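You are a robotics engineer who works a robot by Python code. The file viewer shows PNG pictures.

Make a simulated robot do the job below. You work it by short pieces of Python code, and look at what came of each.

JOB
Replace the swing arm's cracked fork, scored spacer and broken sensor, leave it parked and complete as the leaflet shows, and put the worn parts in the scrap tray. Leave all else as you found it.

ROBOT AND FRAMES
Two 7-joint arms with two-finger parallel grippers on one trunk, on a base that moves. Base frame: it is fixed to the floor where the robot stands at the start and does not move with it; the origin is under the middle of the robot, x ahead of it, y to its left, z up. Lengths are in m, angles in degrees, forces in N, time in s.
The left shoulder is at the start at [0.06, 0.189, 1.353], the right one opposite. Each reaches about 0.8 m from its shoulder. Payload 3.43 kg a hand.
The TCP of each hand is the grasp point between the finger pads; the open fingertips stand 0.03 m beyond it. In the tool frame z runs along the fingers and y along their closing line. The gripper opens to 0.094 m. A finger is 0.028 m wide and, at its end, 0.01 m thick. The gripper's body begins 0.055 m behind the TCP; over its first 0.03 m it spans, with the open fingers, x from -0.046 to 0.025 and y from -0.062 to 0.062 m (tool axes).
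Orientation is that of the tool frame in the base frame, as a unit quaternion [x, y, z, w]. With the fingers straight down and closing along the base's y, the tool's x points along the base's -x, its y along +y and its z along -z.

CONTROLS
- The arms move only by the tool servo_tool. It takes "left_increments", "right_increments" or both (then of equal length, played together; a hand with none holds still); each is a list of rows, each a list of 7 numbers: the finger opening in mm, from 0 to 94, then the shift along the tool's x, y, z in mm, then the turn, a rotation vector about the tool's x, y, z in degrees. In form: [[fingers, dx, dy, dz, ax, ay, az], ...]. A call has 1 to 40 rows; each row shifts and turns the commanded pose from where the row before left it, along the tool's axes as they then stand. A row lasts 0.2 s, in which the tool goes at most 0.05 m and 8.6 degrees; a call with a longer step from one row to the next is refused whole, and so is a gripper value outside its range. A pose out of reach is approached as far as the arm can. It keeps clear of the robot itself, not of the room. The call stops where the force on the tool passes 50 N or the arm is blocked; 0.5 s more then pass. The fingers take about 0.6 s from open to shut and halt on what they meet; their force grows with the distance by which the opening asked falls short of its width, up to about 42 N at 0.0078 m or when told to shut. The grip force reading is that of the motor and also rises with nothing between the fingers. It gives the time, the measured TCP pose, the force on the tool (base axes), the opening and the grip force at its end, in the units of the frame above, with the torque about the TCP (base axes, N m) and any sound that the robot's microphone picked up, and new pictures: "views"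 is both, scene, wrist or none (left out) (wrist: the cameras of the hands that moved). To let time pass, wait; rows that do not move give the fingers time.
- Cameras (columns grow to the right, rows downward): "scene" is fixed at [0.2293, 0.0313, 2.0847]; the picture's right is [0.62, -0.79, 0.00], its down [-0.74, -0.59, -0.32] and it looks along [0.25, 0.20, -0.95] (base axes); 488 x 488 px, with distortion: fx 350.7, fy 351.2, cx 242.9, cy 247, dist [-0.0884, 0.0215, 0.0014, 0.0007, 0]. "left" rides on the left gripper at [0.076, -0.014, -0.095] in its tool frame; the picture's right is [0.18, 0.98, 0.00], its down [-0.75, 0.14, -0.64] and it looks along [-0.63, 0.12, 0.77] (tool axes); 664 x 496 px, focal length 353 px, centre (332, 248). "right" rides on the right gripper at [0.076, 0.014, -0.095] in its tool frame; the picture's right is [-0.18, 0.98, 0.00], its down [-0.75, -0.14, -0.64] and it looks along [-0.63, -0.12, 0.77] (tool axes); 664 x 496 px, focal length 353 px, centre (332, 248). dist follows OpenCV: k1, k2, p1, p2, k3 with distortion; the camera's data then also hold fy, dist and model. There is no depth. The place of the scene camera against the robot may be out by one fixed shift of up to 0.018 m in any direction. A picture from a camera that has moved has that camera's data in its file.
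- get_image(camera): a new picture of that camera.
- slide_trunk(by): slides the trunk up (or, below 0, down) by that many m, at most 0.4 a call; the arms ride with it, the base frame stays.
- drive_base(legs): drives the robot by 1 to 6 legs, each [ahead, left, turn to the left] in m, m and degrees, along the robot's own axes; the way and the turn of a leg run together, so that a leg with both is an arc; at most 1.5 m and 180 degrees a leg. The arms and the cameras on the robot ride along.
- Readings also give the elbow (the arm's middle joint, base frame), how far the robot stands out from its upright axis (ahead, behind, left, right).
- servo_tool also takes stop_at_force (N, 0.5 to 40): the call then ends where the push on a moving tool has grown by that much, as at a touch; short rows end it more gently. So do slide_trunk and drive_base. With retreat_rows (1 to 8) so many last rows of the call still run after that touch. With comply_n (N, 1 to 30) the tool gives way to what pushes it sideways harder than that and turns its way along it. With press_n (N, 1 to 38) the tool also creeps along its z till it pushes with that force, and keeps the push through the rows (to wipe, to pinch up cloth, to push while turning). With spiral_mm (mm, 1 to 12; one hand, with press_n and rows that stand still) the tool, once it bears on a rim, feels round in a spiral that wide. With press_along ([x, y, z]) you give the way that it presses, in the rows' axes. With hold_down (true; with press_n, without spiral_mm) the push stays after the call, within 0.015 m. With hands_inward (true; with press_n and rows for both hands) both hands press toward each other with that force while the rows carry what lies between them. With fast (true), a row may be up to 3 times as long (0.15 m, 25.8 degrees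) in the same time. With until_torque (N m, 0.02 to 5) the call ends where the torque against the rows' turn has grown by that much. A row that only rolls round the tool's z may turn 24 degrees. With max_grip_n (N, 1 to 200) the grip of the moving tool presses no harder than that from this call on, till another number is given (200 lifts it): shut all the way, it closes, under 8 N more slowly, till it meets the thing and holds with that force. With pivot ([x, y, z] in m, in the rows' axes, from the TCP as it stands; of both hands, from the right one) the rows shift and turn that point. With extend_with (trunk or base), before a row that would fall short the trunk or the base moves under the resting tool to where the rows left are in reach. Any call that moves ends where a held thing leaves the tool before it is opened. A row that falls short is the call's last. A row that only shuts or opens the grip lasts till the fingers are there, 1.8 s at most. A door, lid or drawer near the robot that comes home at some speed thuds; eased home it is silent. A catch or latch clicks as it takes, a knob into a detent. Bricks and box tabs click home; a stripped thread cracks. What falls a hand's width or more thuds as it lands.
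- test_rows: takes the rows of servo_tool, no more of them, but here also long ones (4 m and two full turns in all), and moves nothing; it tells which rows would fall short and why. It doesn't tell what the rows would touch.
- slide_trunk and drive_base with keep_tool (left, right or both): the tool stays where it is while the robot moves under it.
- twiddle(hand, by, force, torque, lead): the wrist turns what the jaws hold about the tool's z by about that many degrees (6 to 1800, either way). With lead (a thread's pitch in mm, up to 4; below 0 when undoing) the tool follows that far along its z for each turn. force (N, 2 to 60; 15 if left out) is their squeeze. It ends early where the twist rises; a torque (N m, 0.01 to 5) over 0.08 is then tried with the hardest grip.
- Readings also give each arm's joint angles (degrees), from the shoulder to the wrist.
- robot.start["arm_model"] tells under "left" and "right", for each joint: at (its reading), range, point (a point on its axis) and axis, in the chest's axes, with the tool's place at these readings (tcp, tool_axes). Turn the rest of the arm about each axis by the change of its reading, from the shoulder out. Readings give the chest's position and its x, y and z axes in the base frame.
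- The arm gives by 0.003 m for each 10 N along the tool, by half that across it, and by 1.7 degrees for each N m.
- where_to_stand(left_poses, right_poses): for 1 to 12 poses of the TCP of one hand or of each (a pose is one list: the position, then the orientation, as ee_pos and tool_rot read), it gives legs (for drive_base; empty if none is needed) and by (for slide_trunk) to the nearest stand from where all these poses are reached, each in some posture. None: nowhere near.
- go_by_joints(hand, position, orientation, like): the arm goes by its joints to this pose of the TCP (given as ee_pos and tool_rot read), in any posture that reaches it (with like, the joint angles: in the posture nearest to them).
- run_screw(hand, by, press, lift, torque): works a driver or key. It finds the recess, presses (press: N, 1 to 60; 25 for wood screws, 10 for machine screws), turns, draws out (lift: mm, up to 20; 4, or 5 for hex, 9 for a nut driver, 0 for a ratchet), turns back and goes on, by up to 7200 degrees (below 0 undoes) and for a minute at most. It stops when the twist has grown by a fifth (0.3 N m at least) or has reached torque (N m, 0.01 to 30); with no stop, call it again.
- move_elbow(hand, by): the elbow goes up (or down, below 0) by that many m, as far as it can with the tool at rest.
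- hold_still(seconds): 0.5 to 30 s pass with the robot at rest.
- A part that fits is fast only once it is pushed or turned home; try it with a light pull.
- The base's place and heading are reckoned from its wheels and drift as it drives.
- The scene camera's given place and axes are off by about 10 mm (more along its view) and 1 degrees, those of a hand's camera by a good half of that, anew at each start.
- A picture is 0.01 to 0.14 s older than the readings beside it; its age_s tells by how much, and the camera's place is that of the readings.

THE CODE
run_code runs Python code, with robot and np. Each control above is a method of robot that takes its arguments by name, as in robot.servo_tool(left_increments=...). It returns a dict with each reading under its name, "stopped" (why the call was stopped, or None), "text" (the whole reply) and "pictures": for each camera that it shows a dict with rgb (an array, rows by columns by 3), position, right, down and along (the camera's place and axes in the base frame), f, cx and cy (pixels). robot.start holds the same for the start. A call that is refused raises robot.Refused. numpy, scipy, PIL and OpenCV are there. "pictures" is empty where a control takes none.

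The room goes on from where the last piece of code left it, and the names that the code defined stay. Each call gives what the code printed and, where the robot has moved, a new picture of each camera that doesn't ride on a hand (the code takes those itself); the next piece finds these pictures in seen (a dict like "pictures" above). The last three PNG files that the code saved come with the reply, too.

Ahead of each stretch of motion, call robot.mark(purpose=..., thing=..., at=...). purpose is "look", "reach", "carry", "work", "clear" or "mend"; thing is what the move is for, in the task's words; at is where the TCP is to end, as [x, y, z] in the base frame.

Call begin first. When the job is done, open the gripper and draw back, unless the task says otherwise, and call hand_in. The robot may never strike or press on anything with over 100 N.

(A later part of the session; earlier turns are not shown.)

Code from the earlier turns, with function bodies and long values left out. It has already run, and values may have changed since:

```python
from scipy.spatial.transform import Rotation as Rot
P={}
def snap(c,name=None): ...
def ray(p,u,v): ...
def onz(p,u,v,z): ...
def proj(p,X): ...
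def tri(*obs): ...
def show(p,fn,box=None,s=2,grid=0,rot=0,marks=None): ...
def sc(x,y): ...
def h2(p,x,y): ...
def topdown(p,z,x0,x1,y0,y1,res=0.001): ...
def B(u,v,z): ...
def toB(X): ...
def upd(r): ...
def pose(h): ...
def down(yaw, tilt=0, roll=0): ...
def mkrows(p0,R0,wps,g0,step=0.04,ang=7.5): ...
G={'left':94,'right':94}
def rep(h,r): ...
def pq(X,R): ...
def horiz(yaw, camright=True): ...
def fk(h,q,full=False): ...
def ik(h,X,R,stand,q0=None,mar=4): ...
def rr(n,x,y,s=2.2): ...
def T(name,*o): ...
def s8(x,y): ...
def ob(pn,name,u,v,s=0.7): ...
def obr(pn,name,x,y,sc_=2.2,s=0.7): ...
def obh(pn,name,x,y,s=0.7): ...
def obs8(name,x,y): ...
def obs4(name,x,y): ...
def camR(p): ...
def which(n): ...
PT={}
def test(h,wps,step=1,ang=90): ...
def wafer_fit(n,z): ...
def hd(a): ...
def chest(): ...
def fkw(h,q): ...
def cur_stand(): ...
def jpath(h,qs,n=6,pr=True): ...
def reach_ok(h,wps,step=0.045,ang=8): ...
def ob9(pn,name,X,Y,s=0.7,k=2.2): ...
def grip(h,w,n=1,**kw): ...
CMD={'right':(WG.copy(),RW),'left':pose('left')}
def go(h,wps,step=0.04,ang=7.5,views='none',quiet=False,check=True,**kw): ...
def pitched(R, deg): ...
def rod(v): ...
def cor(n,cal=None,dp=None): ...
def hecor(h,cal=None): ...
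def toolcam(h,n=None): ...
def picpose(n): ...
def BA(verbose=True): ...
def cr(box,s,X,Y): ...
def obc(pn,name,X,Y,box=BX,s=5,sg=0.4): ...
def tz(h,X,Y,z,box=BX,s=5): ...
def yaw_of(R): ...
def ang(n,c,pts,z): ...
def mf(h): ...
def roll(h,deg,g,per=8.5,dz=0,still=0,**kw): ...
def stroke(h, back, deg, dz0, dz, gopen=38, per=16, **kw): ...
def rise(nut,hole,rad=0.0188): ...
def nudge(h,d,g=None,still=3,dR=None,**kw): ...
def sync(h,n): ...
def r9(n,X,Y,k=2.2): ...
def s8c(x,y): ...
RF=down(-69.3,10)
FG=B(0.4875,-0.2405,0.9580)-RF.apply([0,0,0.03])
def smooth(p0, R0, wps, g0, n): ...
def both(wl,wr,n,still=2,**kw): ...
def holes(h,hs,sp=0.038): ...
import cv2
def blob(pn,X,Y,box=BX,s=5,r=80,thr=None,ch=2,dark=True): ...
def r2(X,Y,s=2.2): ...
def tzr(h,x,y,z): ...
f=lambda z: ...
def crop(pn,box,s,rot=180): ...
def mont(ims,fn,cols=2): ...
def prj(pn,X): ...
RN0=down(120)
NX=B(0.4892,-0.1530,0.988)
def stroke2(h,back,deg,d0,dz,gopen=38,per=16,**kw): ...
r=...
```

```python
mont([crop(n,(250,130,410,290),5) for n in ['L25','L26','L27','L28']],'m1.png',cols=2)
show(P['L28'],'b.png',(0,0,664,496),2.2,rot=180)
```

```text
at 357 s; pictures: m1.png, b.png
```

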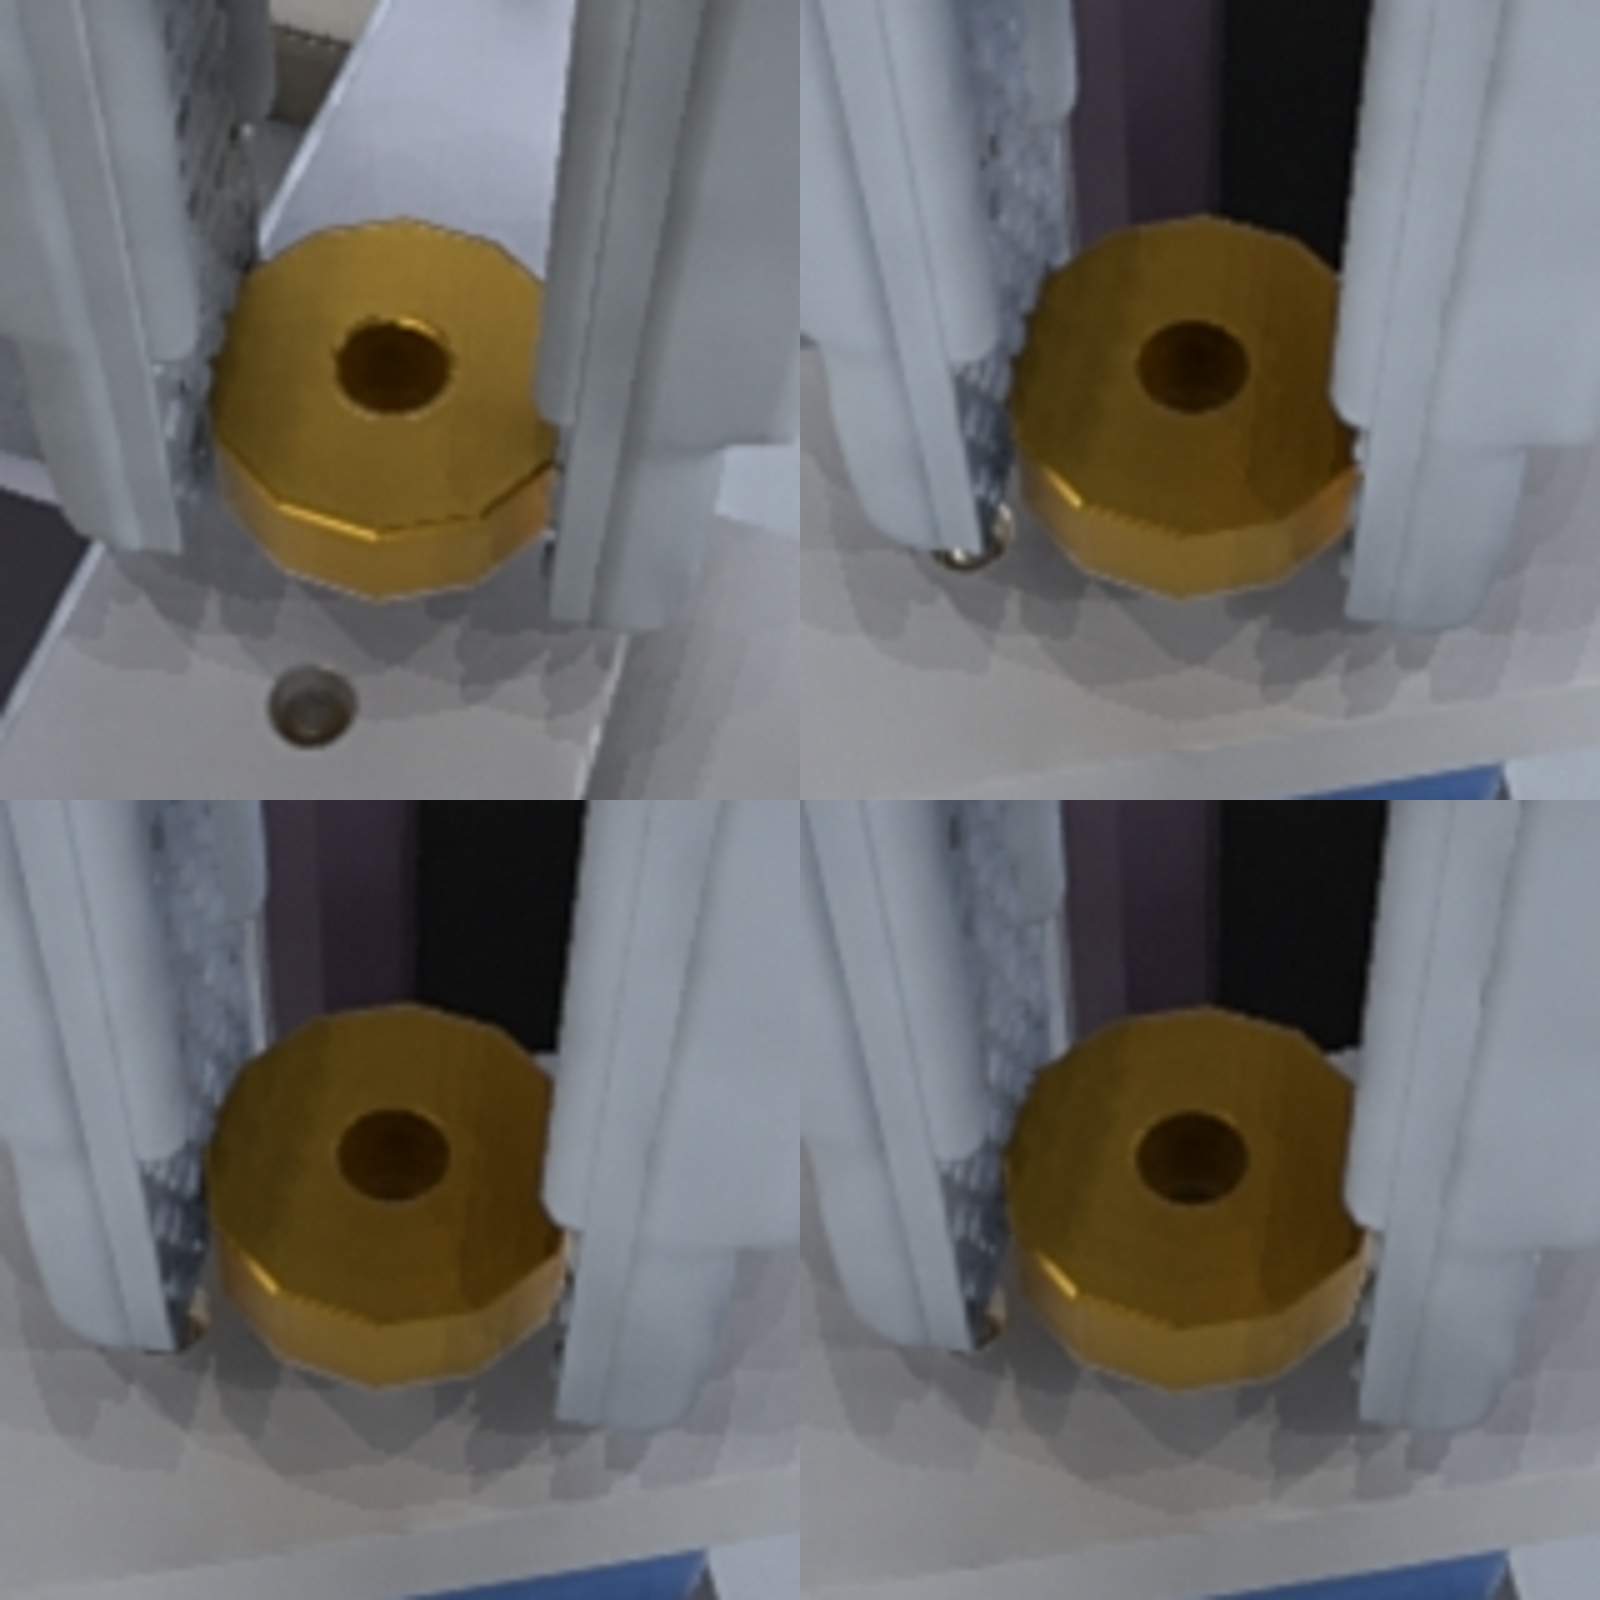

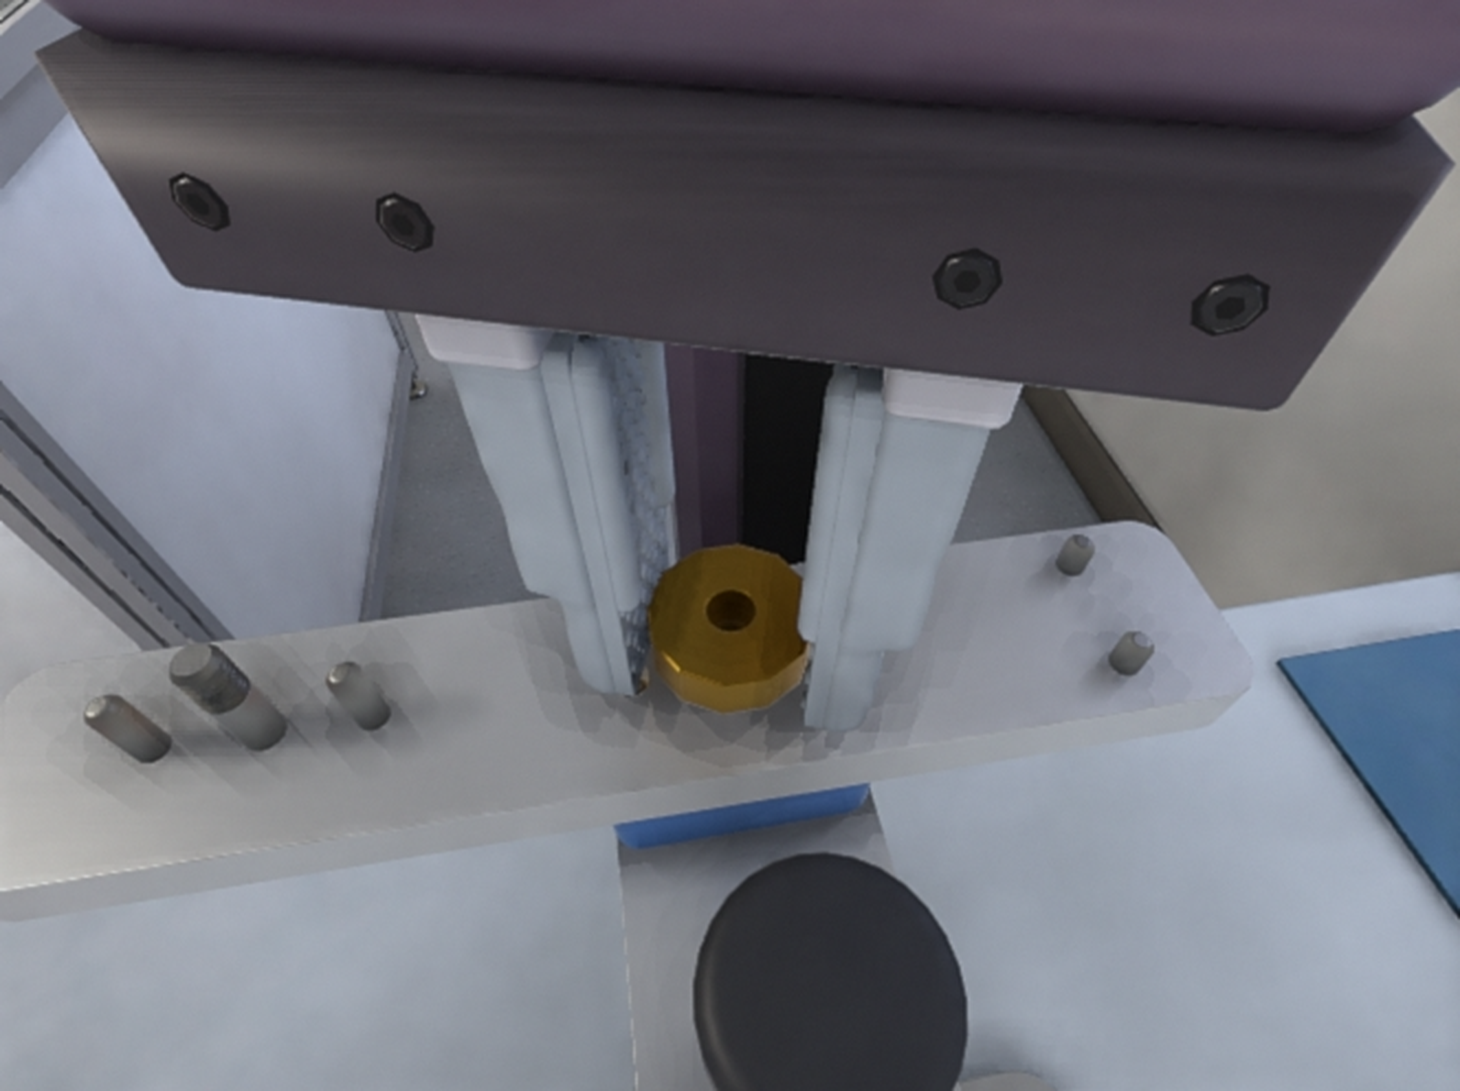

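```python
def gray(n): return cv2.cvtColor(np.ascontiguousarray(P[n]['rgb']),cv2.COLOR_RGB2GRAY).astype(np.float32)
def track(n0,n1,x,y,r=12,s=8,sr=10):
    # x,y in 2.2x rot180 coords of n0; returns the same in n1
    u,v=664-x/2.2-.5,496-y/2.2-.5
    a=cv2.resize(cv2.getRectSubPix(gray(n0),(2*r+1,2*r+1),(u,v)),None,fx=s,fy=s,interpolation=cv2.INTER_CUBIC)
    b=cv2.resize(cv2.getRectSubPix(gray(n1),(2*(r+sr)+1,2*(r+sr)+1),(u,v)),None,fx=s,fy=s,interpolation=cv2.INTER_CUBIC)
    m=cv2.matchTemplate(b,a,cv2.TM_CCOEFF_NORMED);_,q,_,l=cv2.minMaxLoc(m)
    du,dv=l[0]/s-sr,l[1]/s-sr
    return (round(x-du*2.2,1),round(y-dv*2.2,1),round(q,2))
pts={'fd2':(97,708),'fst':(192,661),'fd1':(340,674),'pg1':(1079,540),'pg2':(1138,639),'nut':(731,610),'blue':(630,845)}
for n in ['L26','L27','L28']:
    print(n,{k:track('L28',n,*v,r=9) for k,v in pts.items()})
```

```text
L26 {'fd2': (109.9, 719.3, 0.99), 'fst': (203.0, 672.8, 0.93), 'fd1': (348.0, 685.3, 0.96), 'pg1': (1071.6, 548.8, 0.97), 'pg2': (1129.5, 647.0, 0.99), 'nut': (731.5, 613.6, 0.98), 'blue': (632.5, 851.3, 1.0)}
L27 {'fd2': (102.2, 710.8, 0.99), 'fst': (196.7, 664.0, 0.94), 'fd1': (343.9, 676.5, 0.97), 'pg1': (1076.5, 540.8, 0.97), 'pg2': (1135.0, 639.8, 0.99), 'nut': (731.3, 608.6, 0.99), 'blue': (631.4, 845.0, 1.0)}
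L28 {'fd2': (97.0, 708.0, 1.0), 'fst': (192.0, 661.0, 1.0), 'fd1': (340.0, 674.0, 1.0), 'pg1': (1079.0, 540.0, 1.0), 'pg2': (1138.0, 639.0, 1.0), 'nut': (731.0, 610.0, 1.0), 'blue': (630.0, 845.0, 1.0)}
at 357 s; pictures: none, as the robot has not moved
```

```python
r=stroke2('left',-300,300,np.array([0,0,0.0006]),0.9,per=10,until_torque=0.3)
print(r['text'][-700:])
snap('left','L29')
```

```text
left stop: None | B [ 0.4899 -0.1527  0.9859] F [-0.1, -1.6, -0.2] T [-0.05, 0.01, 0.02] w 0.0267 gf 42.3
    ["left joints allow a turn about the tool's z of: [320.0, -20.0]", 'stops so far: 1']
left stop: None | B [ 0.4901 -0.1525  0.9847] F [1.9, -1.4, 0.1] T [-0.05, -0.04, 0.0] w 0.0267 gf 42.3
    ["left joints allow a turn about the tool's z of: [20.0, -320.0]", 'stops so far: 1']
    yaw now -179.7 [-51.2, 32.3, 29.1, 80.5, -0.1, 37.8, -150.0] [1.13, -0.66, -0.12]
3388, 0.1371, 1.3833]
right_ee_pos: [0.778, -0.0967, 0.8879]
right_tool_rot: [0.971, -0.241, 0.003, 0.0]
right_force: [0.7, 0.5, -0.3]
right_mean force: [0.22, 0.1, 0.18]
right_wrist_torque: [-0.03, 0.02, 0.03]
right_grip_width: 0.0639
right_grip_force: 0.0
right_joint angles: [21.7, 60.9, 18.2, 59.6, -0.3, 40.9, -152.0]
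right_elbow: [0.569, -0.0961, 1.2762]
left joints allow a turn about the tool's z of: [20.0, -320.0]
trunk travel left (down, up): [-0.775, 0.215]
robot x, y, heading: [0.1441, 0.0589, 21.7]
stands out: [0.593, 0.245, 0.279, 0.472]
chest position: [0.1464, 0.0566, 1.2037]
chest axes: [[0.9296, 0.3687, -0.0023], [-0.3687, 0.9296, 0.002], [0.0029, -0.001, 1.0]]
stops so far: 1
at 368 s; pictures: scene
```

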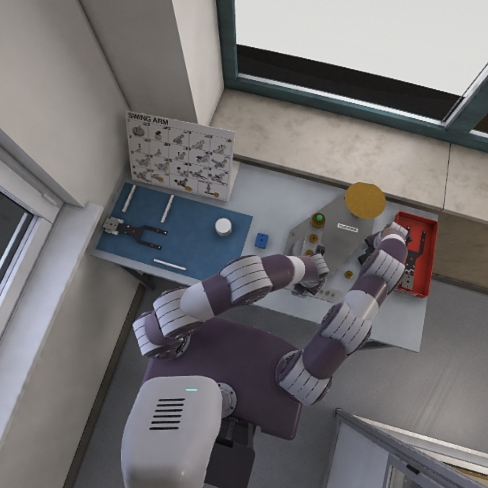

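```python
r=stroke2('left',-300,296,np.array([0,0,0.002]),0.7,per=8,until_torque=0.3)
print(r.get('heard'))
snap('left','L30')
show(P['L30'],'b.png',(0,0,664,496),2.2,rot=180)
```

```text
left stop: None | B [ 0.489  -0.1531  0.9889] F [0.6, -0.5, 0.0] T [-0.04, -0.01, 0.05] w 0.0284 gf 42.0
    ["left joints allow a turn about the tool's z of: [320.0, -20.0]", 'stops so far: 1']
left stop: stopped in row 35 (left hand): the torque grew by the amount asked; the commanded pose is now the measured one | B [ 0.4895 -0.1515  0.9873] F [0.1, -1.3, 0.1] T [-0.03, -0.07, -0.02] w 0.0286 gf 41.5
    ["left joints allow a turn about the tool's z of: [50.0, -290.0]", 'stops so far: 1', 'stopped in row 35 (left hand): the torque grew by the amount asked; the commanded pose is now the measured one']
    yaw now -151.3 [-51.2, 32.1, 28.8, 80.8, -0.3, 38.1, -121.4] None
None
at 381 s; pictures: scene, b.png
```

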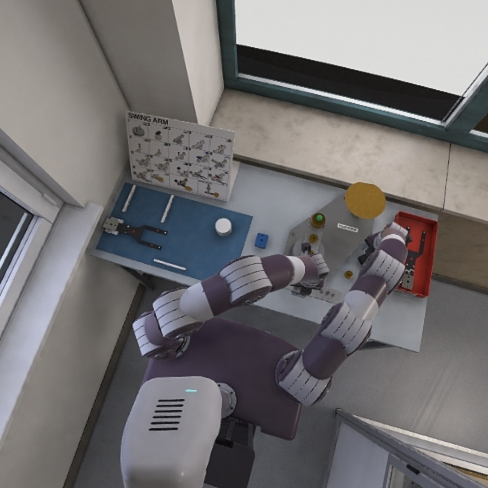

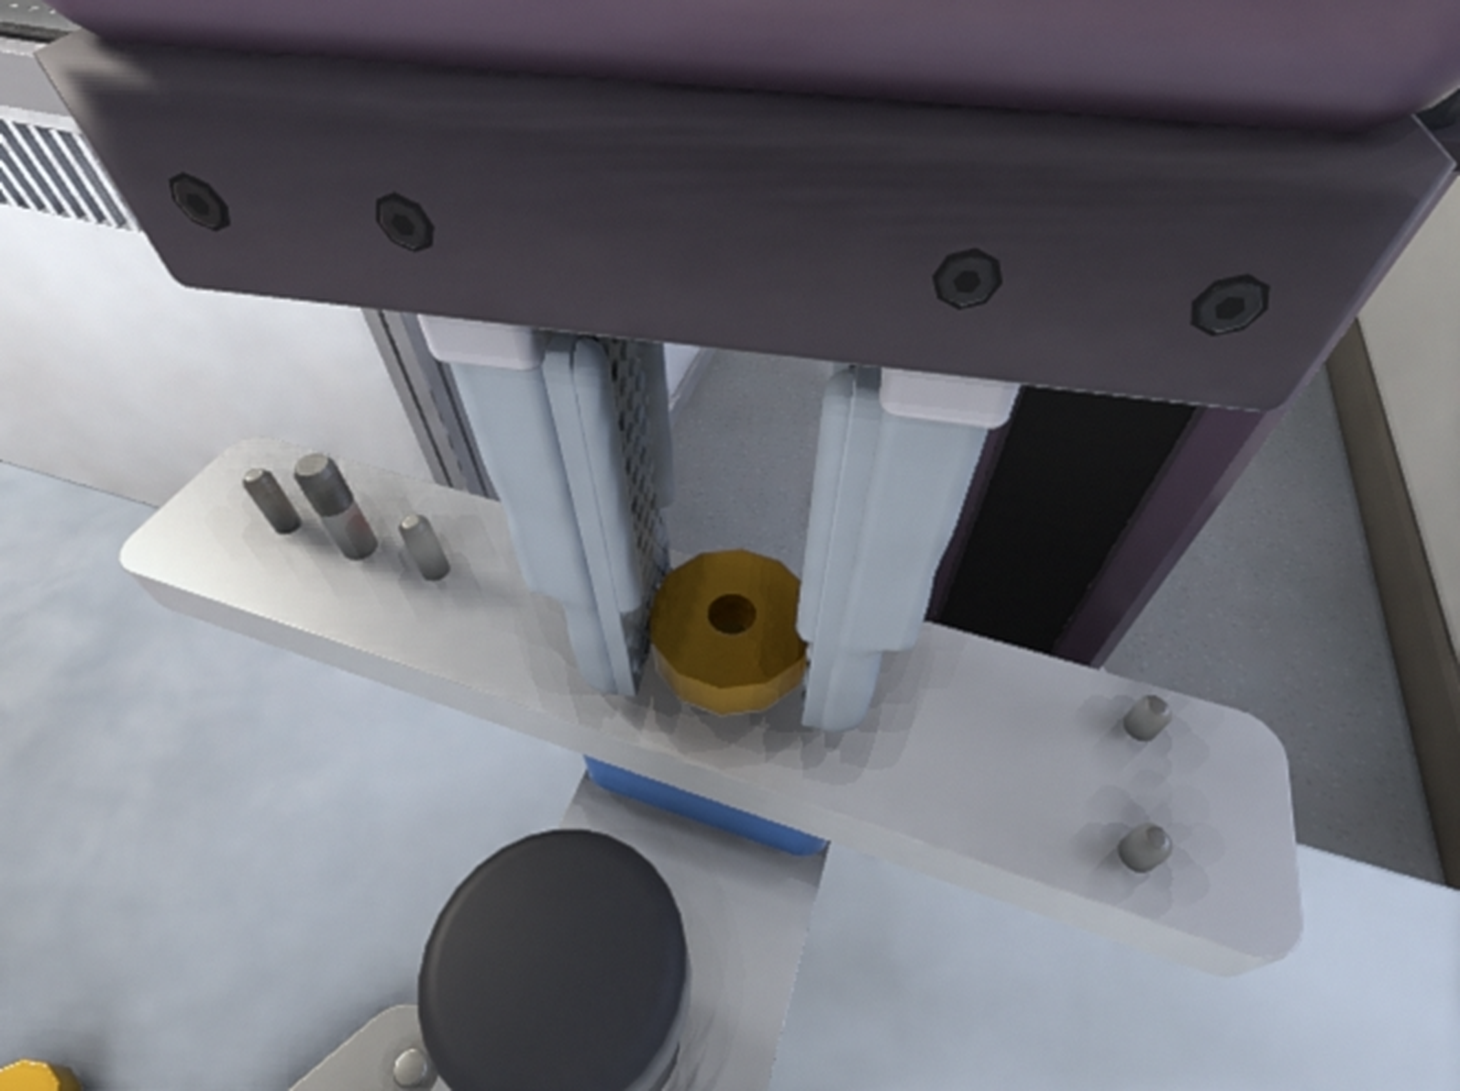

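```python
r=roll('left',5,0,per=1.25,still=2,until_torque=0.42)
snap('left','L31')
print({k:track('L30','L31',*v,r=9) for k,v in {'nut':(731,613),'v':(720,688),'fst':(312,465),'pg1':(1153,706)}.items()})
```

```text
left stop: None | B [ 0.4896 -0.1514  0.9873] F [-2.5, -0.3, -0.1] T [-0.01, 0.0, 0.09] w 0.0283 gf 41.7
    ["left joints allow a turn about the tool's z of: [40.0, -290.0]", 'stops so far: 1']
    yaw now -155.5 [-51.1, 32.3, 28.7, 80.5, -0.1, 38.3, -125.9] [-2.48, -0.27, 0.11]
{'nut': (731.3, 613.0, 0.99), 'v': (720.0, 688.0, 1.0), 'fst': (290.8, 487.0, 0.98), 'pg1': (1148.6, 684.0, 0.79)}
at 384 s; pictures: scene
```

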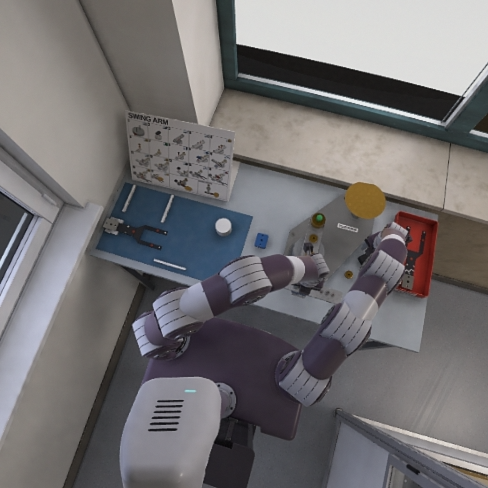

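```python
r=roll('left',33,0,per=3,still=0,until_torque=0.35)
snap('left','L32')
print({k:track('L30','L32',*v,r=9) for k,v in {'nut':(731,613),'v':(720,688)}.items()})
```

```text
left stop: None | B [ 0.4895 -0.1514  0.9873] F [-0.1, 2.4, -0.2] T [0.03, -0.02, 0.36] w 0.0282 gf 42.2
    ["left joints allow a turn about the tool's z of: [10.0, -330.0]", 'stops so far: 1']
    yaw now 172.1 [-51.3, 32.2, 28.7, 80.7, -0.3, 38.2, -158.1] None
{'nut': (731.5, 613.3, 0.95), 'v': (726.6, 687.5, 0.98)}
at 389 s; pictures: scene
```

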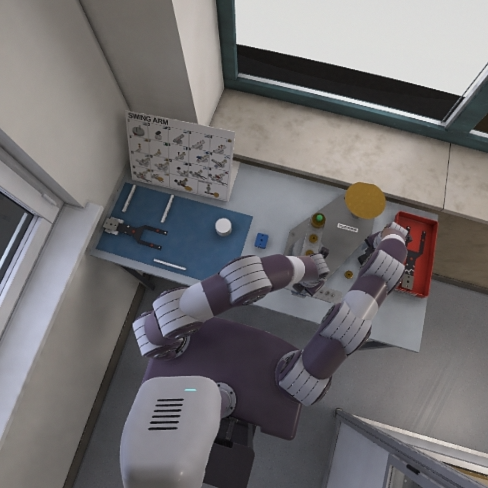

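```python
for n in sorted([k for k in P if k[0]=='L'],key=lambda s:(len(s),s)):
    try:
        x,y,z=prj(n,B(0.56,0.58,0.826))
        if z>0 and -50<x<714 and -50<y<546: print(n,round(x),round(y),round(z,3),toB(cor(n)['position']))
    except Exception as e: print(n,e)
print([k for k in P if k[0]=='S'])
P['S20']=seen['scene']
crop('S20',(40,150,200,310),8,rot=0).save('s1.png')
print(toB(FG),yaw_of(RF))
```

```text
L3 544 294 0.433 [0.4743 0.178  1.1256]
L4 475 208 0.354 [0.5895 0.3409 1.125 ]
L5 432 288 0.312 [0.527  0.3409 1.0456]
L12 571 -16 0.112 [0.5688 0.5053 0.9658]
L13 650 -39 0.085 [0.5785 0.5075 0.9376]
L14 588 61 0.131 [0.5556 0.4763 0.9686]
L15 681 141 0.115 [0.568  0.4583 0.9369]
L16 683 139 0.114 [0.568  0.4577 0.9367]
L24 179 457 0.689 [ 0.515  -0.2271  1.1046]
L25 172 462 0.679 [ 0.5148 -0.2283  1.0871]
['S0', 'S2', 'S3', 'S4', 'S5', 'S6']
[ 0.4876 -0.2353  0.9875] -69.3
at 389 s; pictures: s1.png
```

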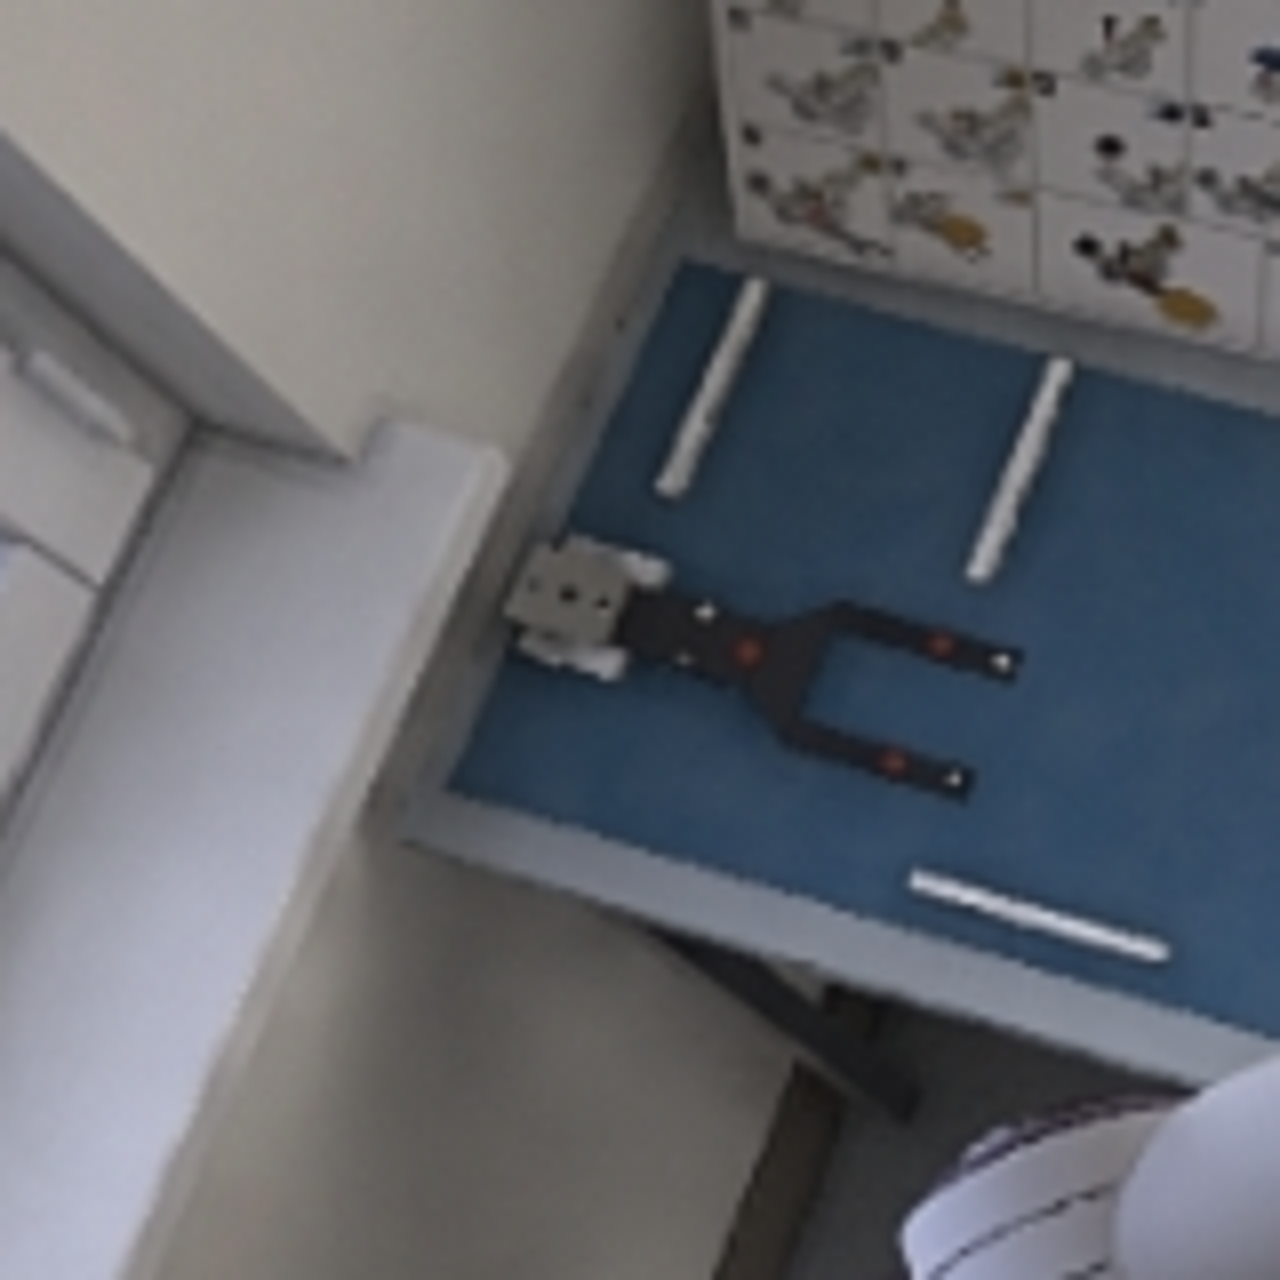

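```python
show(P['L4'],'a.png',(0,0,664,496),2.2,rot=180)
show(P['L5'],'b.png',(0,0,664,496),2.2,rot=180)
show(P['L3'],'c.png',(0,0,664,496),2.2,rot=180)
```

```text
at 389 s; pictures: a.png, b.png, c.png
```

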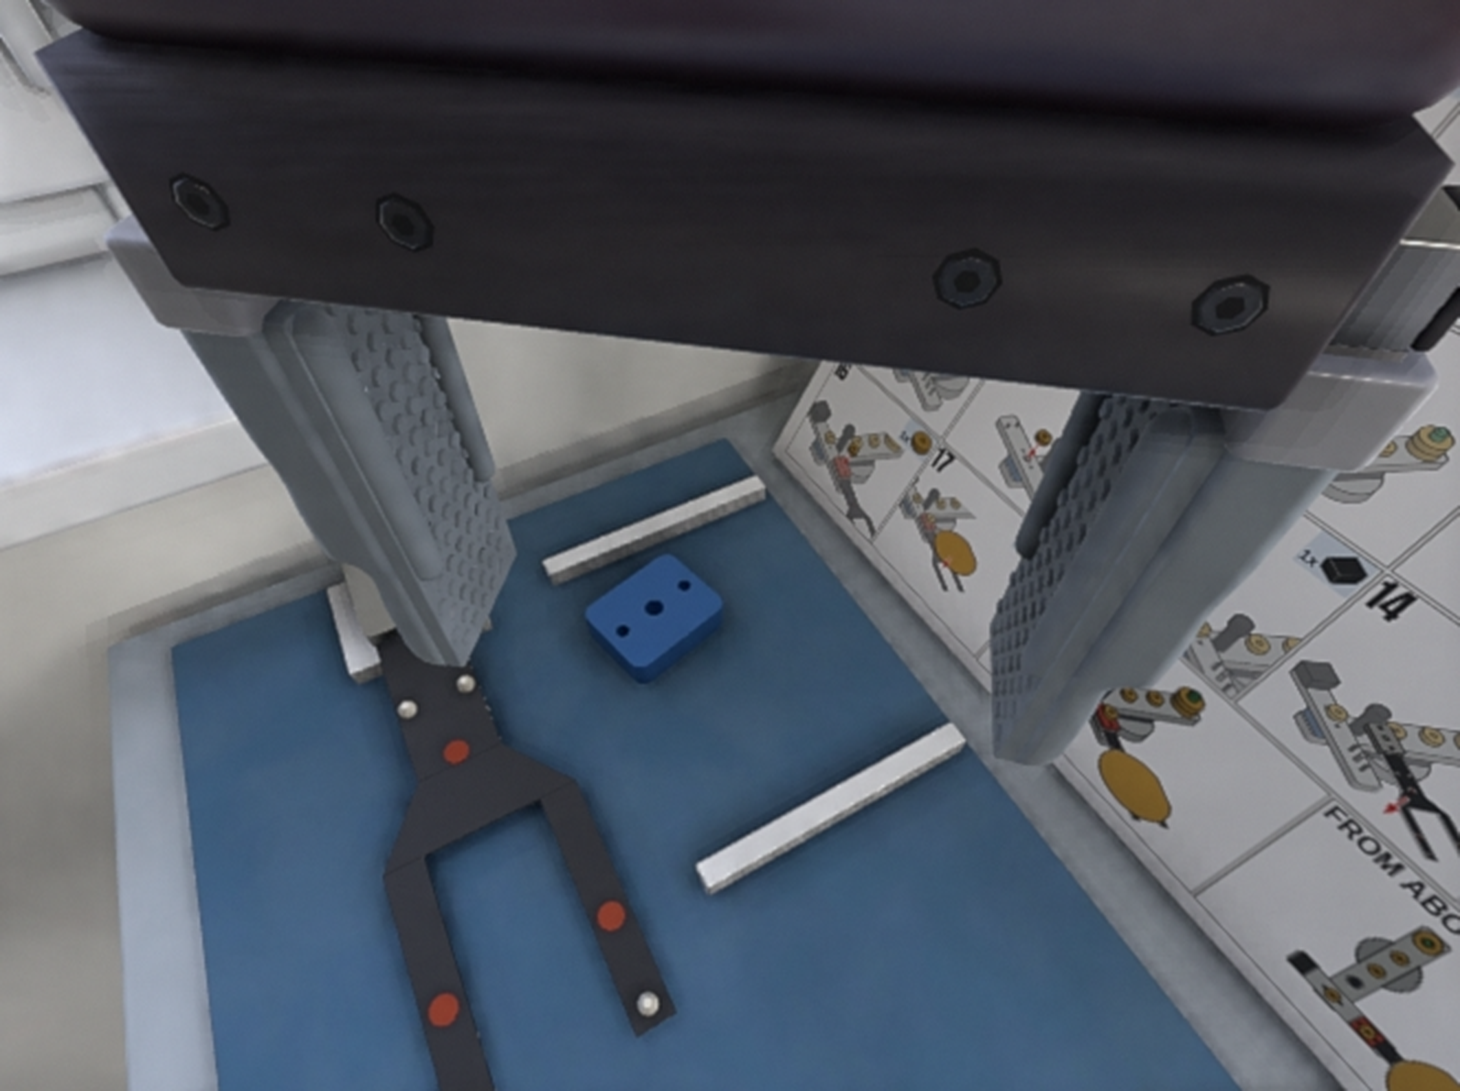

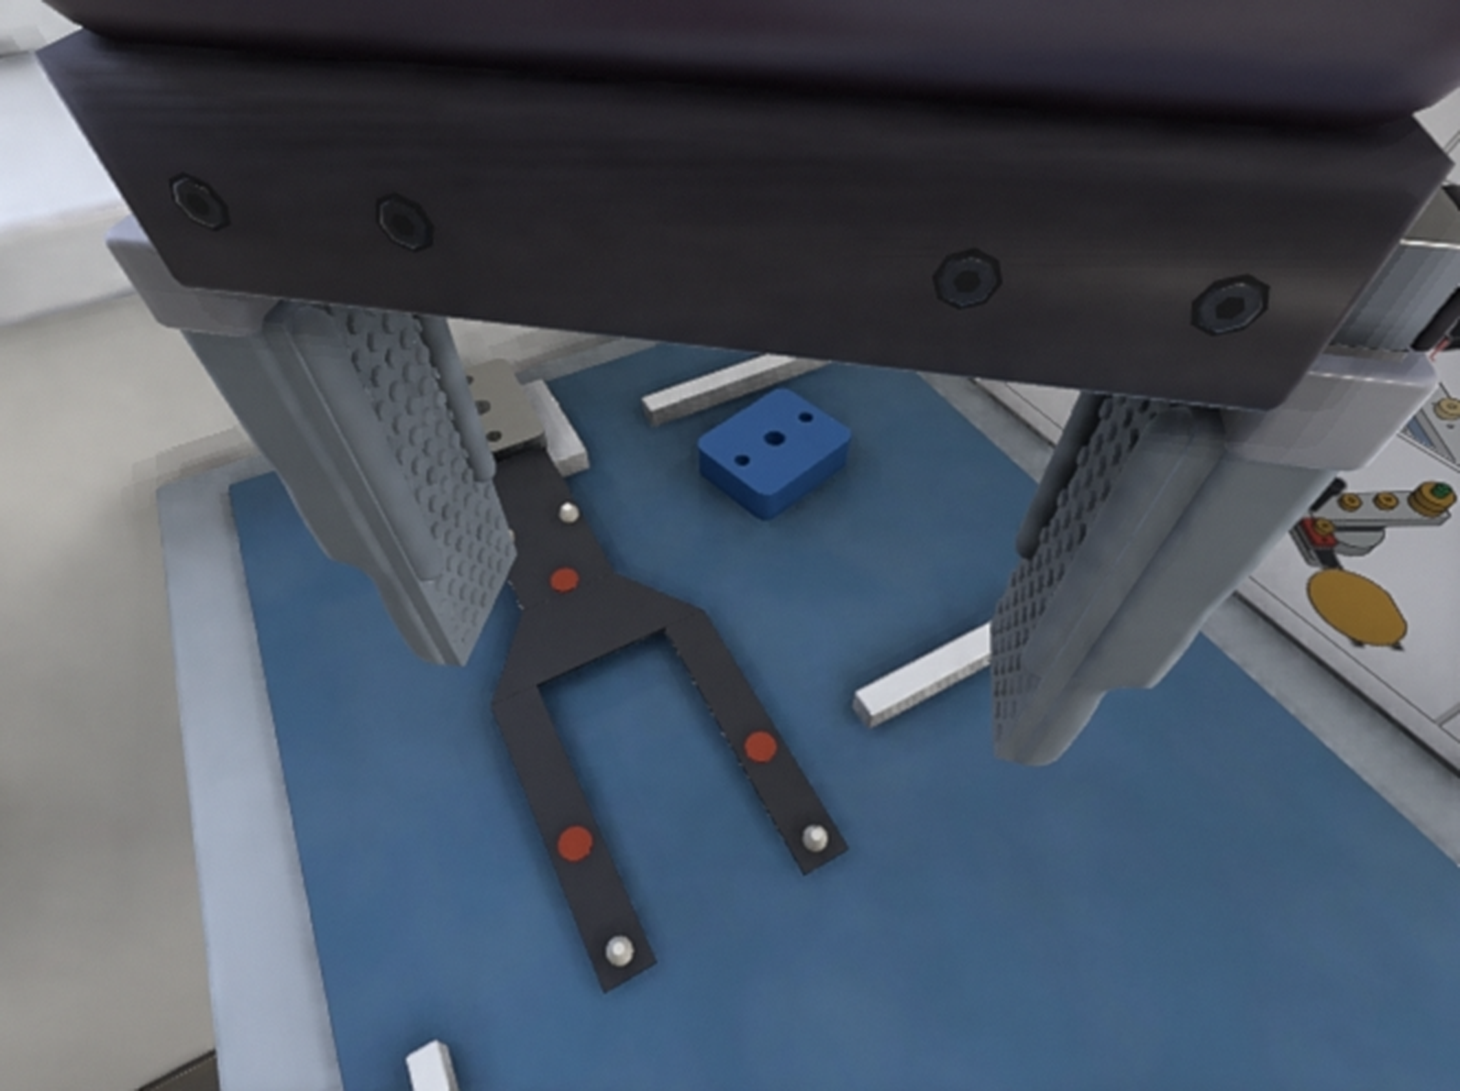

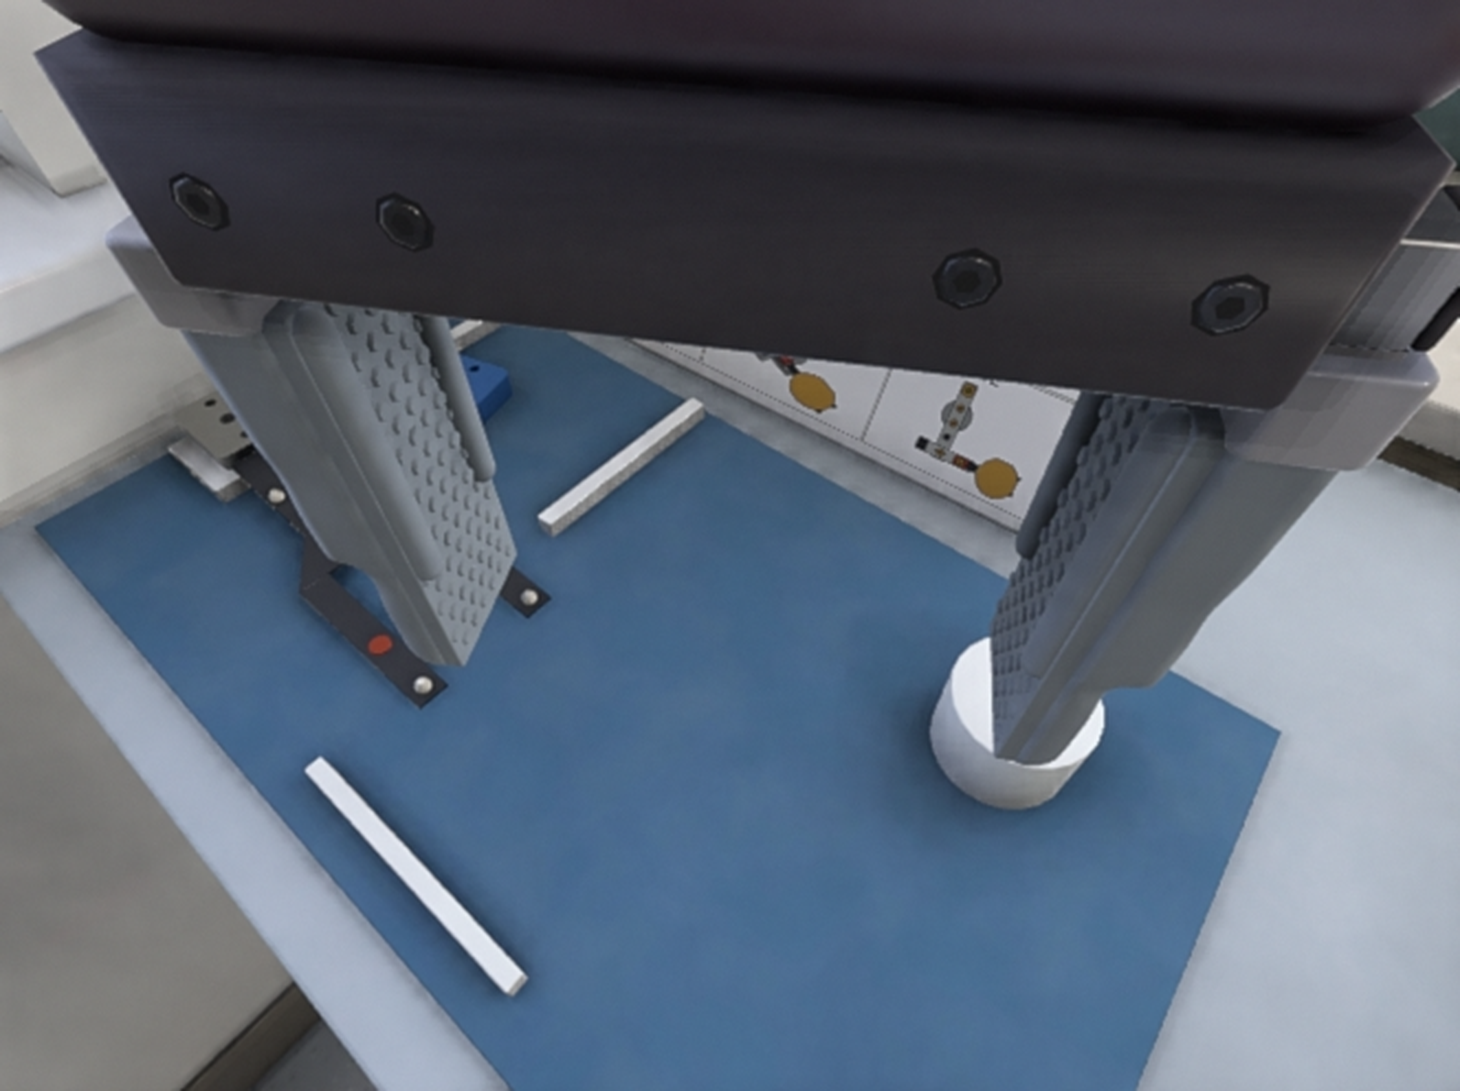

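```python
def rr(n,x,y,s=2.2):
    o,d=ray(cor(n),664-x/s-.5,496-y/s-.5);o=np.array(o);return toB(o).astype(float),(toB(o+d*10)-toB(o))/10
def vz(obs):
    A=[];b=[]
    for o,d in obs:
        nrm=np.array([d[2],-d[1]]);nrm/=np.linalg.norm(nrm);A.append(nrm);b.append(nrm@o[1:])
    A=np.array(A);x=np.linalg.lstsq(A,np.array(b),rcond=None)[0];return x.round(4),((A@x-b)*1000).round(1)
def rs(X,Y):
    o,d=ray(cor('S6'),40+X/8-.5,150+Y/8-.5);o=np.array(o);return toB(o).astype(float),(toB(o+d*10)-toB(o))/10
print('top',vz([rr('L4',0,490),rr('L4',240,420),rr('L5',0,248),rr('L5',105,220),rr('L3',0,292),rr('L3',108,255)]))
print('bot',vz([rr('L4',0,548),rr('L4',262,462),rr('L5',0,327),rr('L5',132,293),rr('L3',0,352),rr('L3',135,292)]))
print('bot+scene',vz([rr('L4',0,548),rr('L4',262,462),rr('L5',0,327),rr('L5',132,293),rr('L3',0,352),rr('L3',135,292),rs(510,470),rs(150,1240)]))
for n,x,y in [('L4',110,645),('L4',330,563),('L4',700,428),('L5',160,490)]:
    print(n,toB(onz(cor(n),664-x/2.2-.5,496-y/2.2-.5,0.8005)))
for X,Y in [(500,452),(385,420),(350,458)]:
    o,d=rs(X,Y);print(o+d*(0.95-o[2])/d[2])
for k in ['fh1','fh2','pinB','pinF','pinNB','pinNF','redB','redF','redN','opinNB','opinTF','opinTB','oredB','oredF','oredN','ch1','ch2']: print(k,toB(PT[k]))
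```

```text
top (array([0.6334, 0.9234]), array([ 1. , -0.8, -0.3,  0.7,  1.1, -1.6]))
bot (array([0.6336, 0.9006]), array([ 0.2, -0.2, -0.2, -0.1,  0.1,  0.1]))
bot+scene (array([0.6362, 0.8991]), array([-0.2, -0.7, -0. ,  0. ,  0.3,  0.2, -6.3,  6.7]))
L4 [0.4264 0.6668 0.8005]
L4 [0.5306 0.6655 0.8005]
L4 [0.7505 0.6605 0.8005]
L5 [0.4261 0.6632 0.8005]
[0.5823 0.6083 0.95  ]
[0.5833 0.6679 0.95  ]
[0.5614 0.6762 0.95  ]
fh1 [0.5593 0.5959 0.8251]
fh2 [0.5594 0.6133 0.8276]
pinB [0.5879 0.3975 0.8081]
pinF [0.524  0.3989 0.8074]
pinNB [0.5718 0.5495 0.8164]
pinNF [0.5454 0.5492 0.8169]
redB [0.5883 0.4301 0.81  ]
redF [0.5243 0.4315 0.8094]
redN [0.558  0.5209 0.8144]
opinNB [ 0.4996 -0.3044  0.9581]
opinTF [ 0.4513 -0.4542  0.9588]
opinTB [ 0.5148 -0.4549  0.9597]
oredB [ 0.5159 -0.4223  0.9563]
oredF [ 0.4521 -0.4212  0.9559]
oredN [ 0.4856 -0.3317  0.9568]
ch1 [ 0.4877 -0.2183  0.9709]
ch2 [ 0.4871 -0.2566  0.9708]
at 389 s; pictures: none, as the robot has not moved
```

```python
robot.mark(purpose='clear',thing='link nut',at=list(map(float,B(0.4893,-0.153,1.035))))
grip('left',38)
CMD['left']=(B(0.4895,-0.1525,0.9873),CMD['left'][1])
r=go('left',[(B(0.4893,-0.153,1.03),down(-165),40,0.02)])
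snap('left','L33')
RFK=down(110.8,3.2);FK=B(0.5585,0.558,0.8375)
robot.mark(purpose='reach',thing='new fork',at=list(map(float,FK)))
r=both([(B(0.50,0.07,1.04),down(-80),46),(B(0.53,0.33,1.03),down(10),52),(B(0.555,0.52,0.96),down(90,2),56),(FK+[0,0,0.058],RFK,56)],None,37,still=3)
snap('left','L34')
show(P['L33'],'a.png',(0,0,664,496),2.2,rot=180)
show(P['L34'],'b.png',(0,0,664,496),2.2,rot=180)
```

```text
left stop: None | B [ 0.4891 -0.1519  0.9889] F [-0.1, -0.5, 0.6] T [0.01, 0.01, 0.0] w 0.0384 gf 0.0
    ["left joints allow a turn about the tool's z of: [10.0, -330.0]", 'stops so far: 1']
left stop: None | B [ 0.4885 -0.153   1.0327] F [0.3, 0.1, -0.2] T [0.02, 0.01, -0.01] w 0.0403 gf 0.0
    ["left joints allow a turn about the tool's z of: [30.0, -300.0]", 'stops so far: 1']
    meas-target mm [-0.7689  0.0362  2.7   ] deg [0.11 0.01 0.51]
left stop: None | B [0.5508 0.5591 0.8958] F [0.5, 0.0, -0.3] T [-0.01, 0.02, -0.02] w 0.0564 gf 0.0
    ["left joints allow a turn about the tool's z of: [210.0, -120.0]", 'stops so far: 1']
    meas-target mm [-7.6671  1.1236  0.3   ] deg [-0.14 -0.05  0.55] [47.2, 54.4, 24.9, 61.8, -3.3, 36.4, 45.1]
at 399 s; pictures: scene, a.png, b.png
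```

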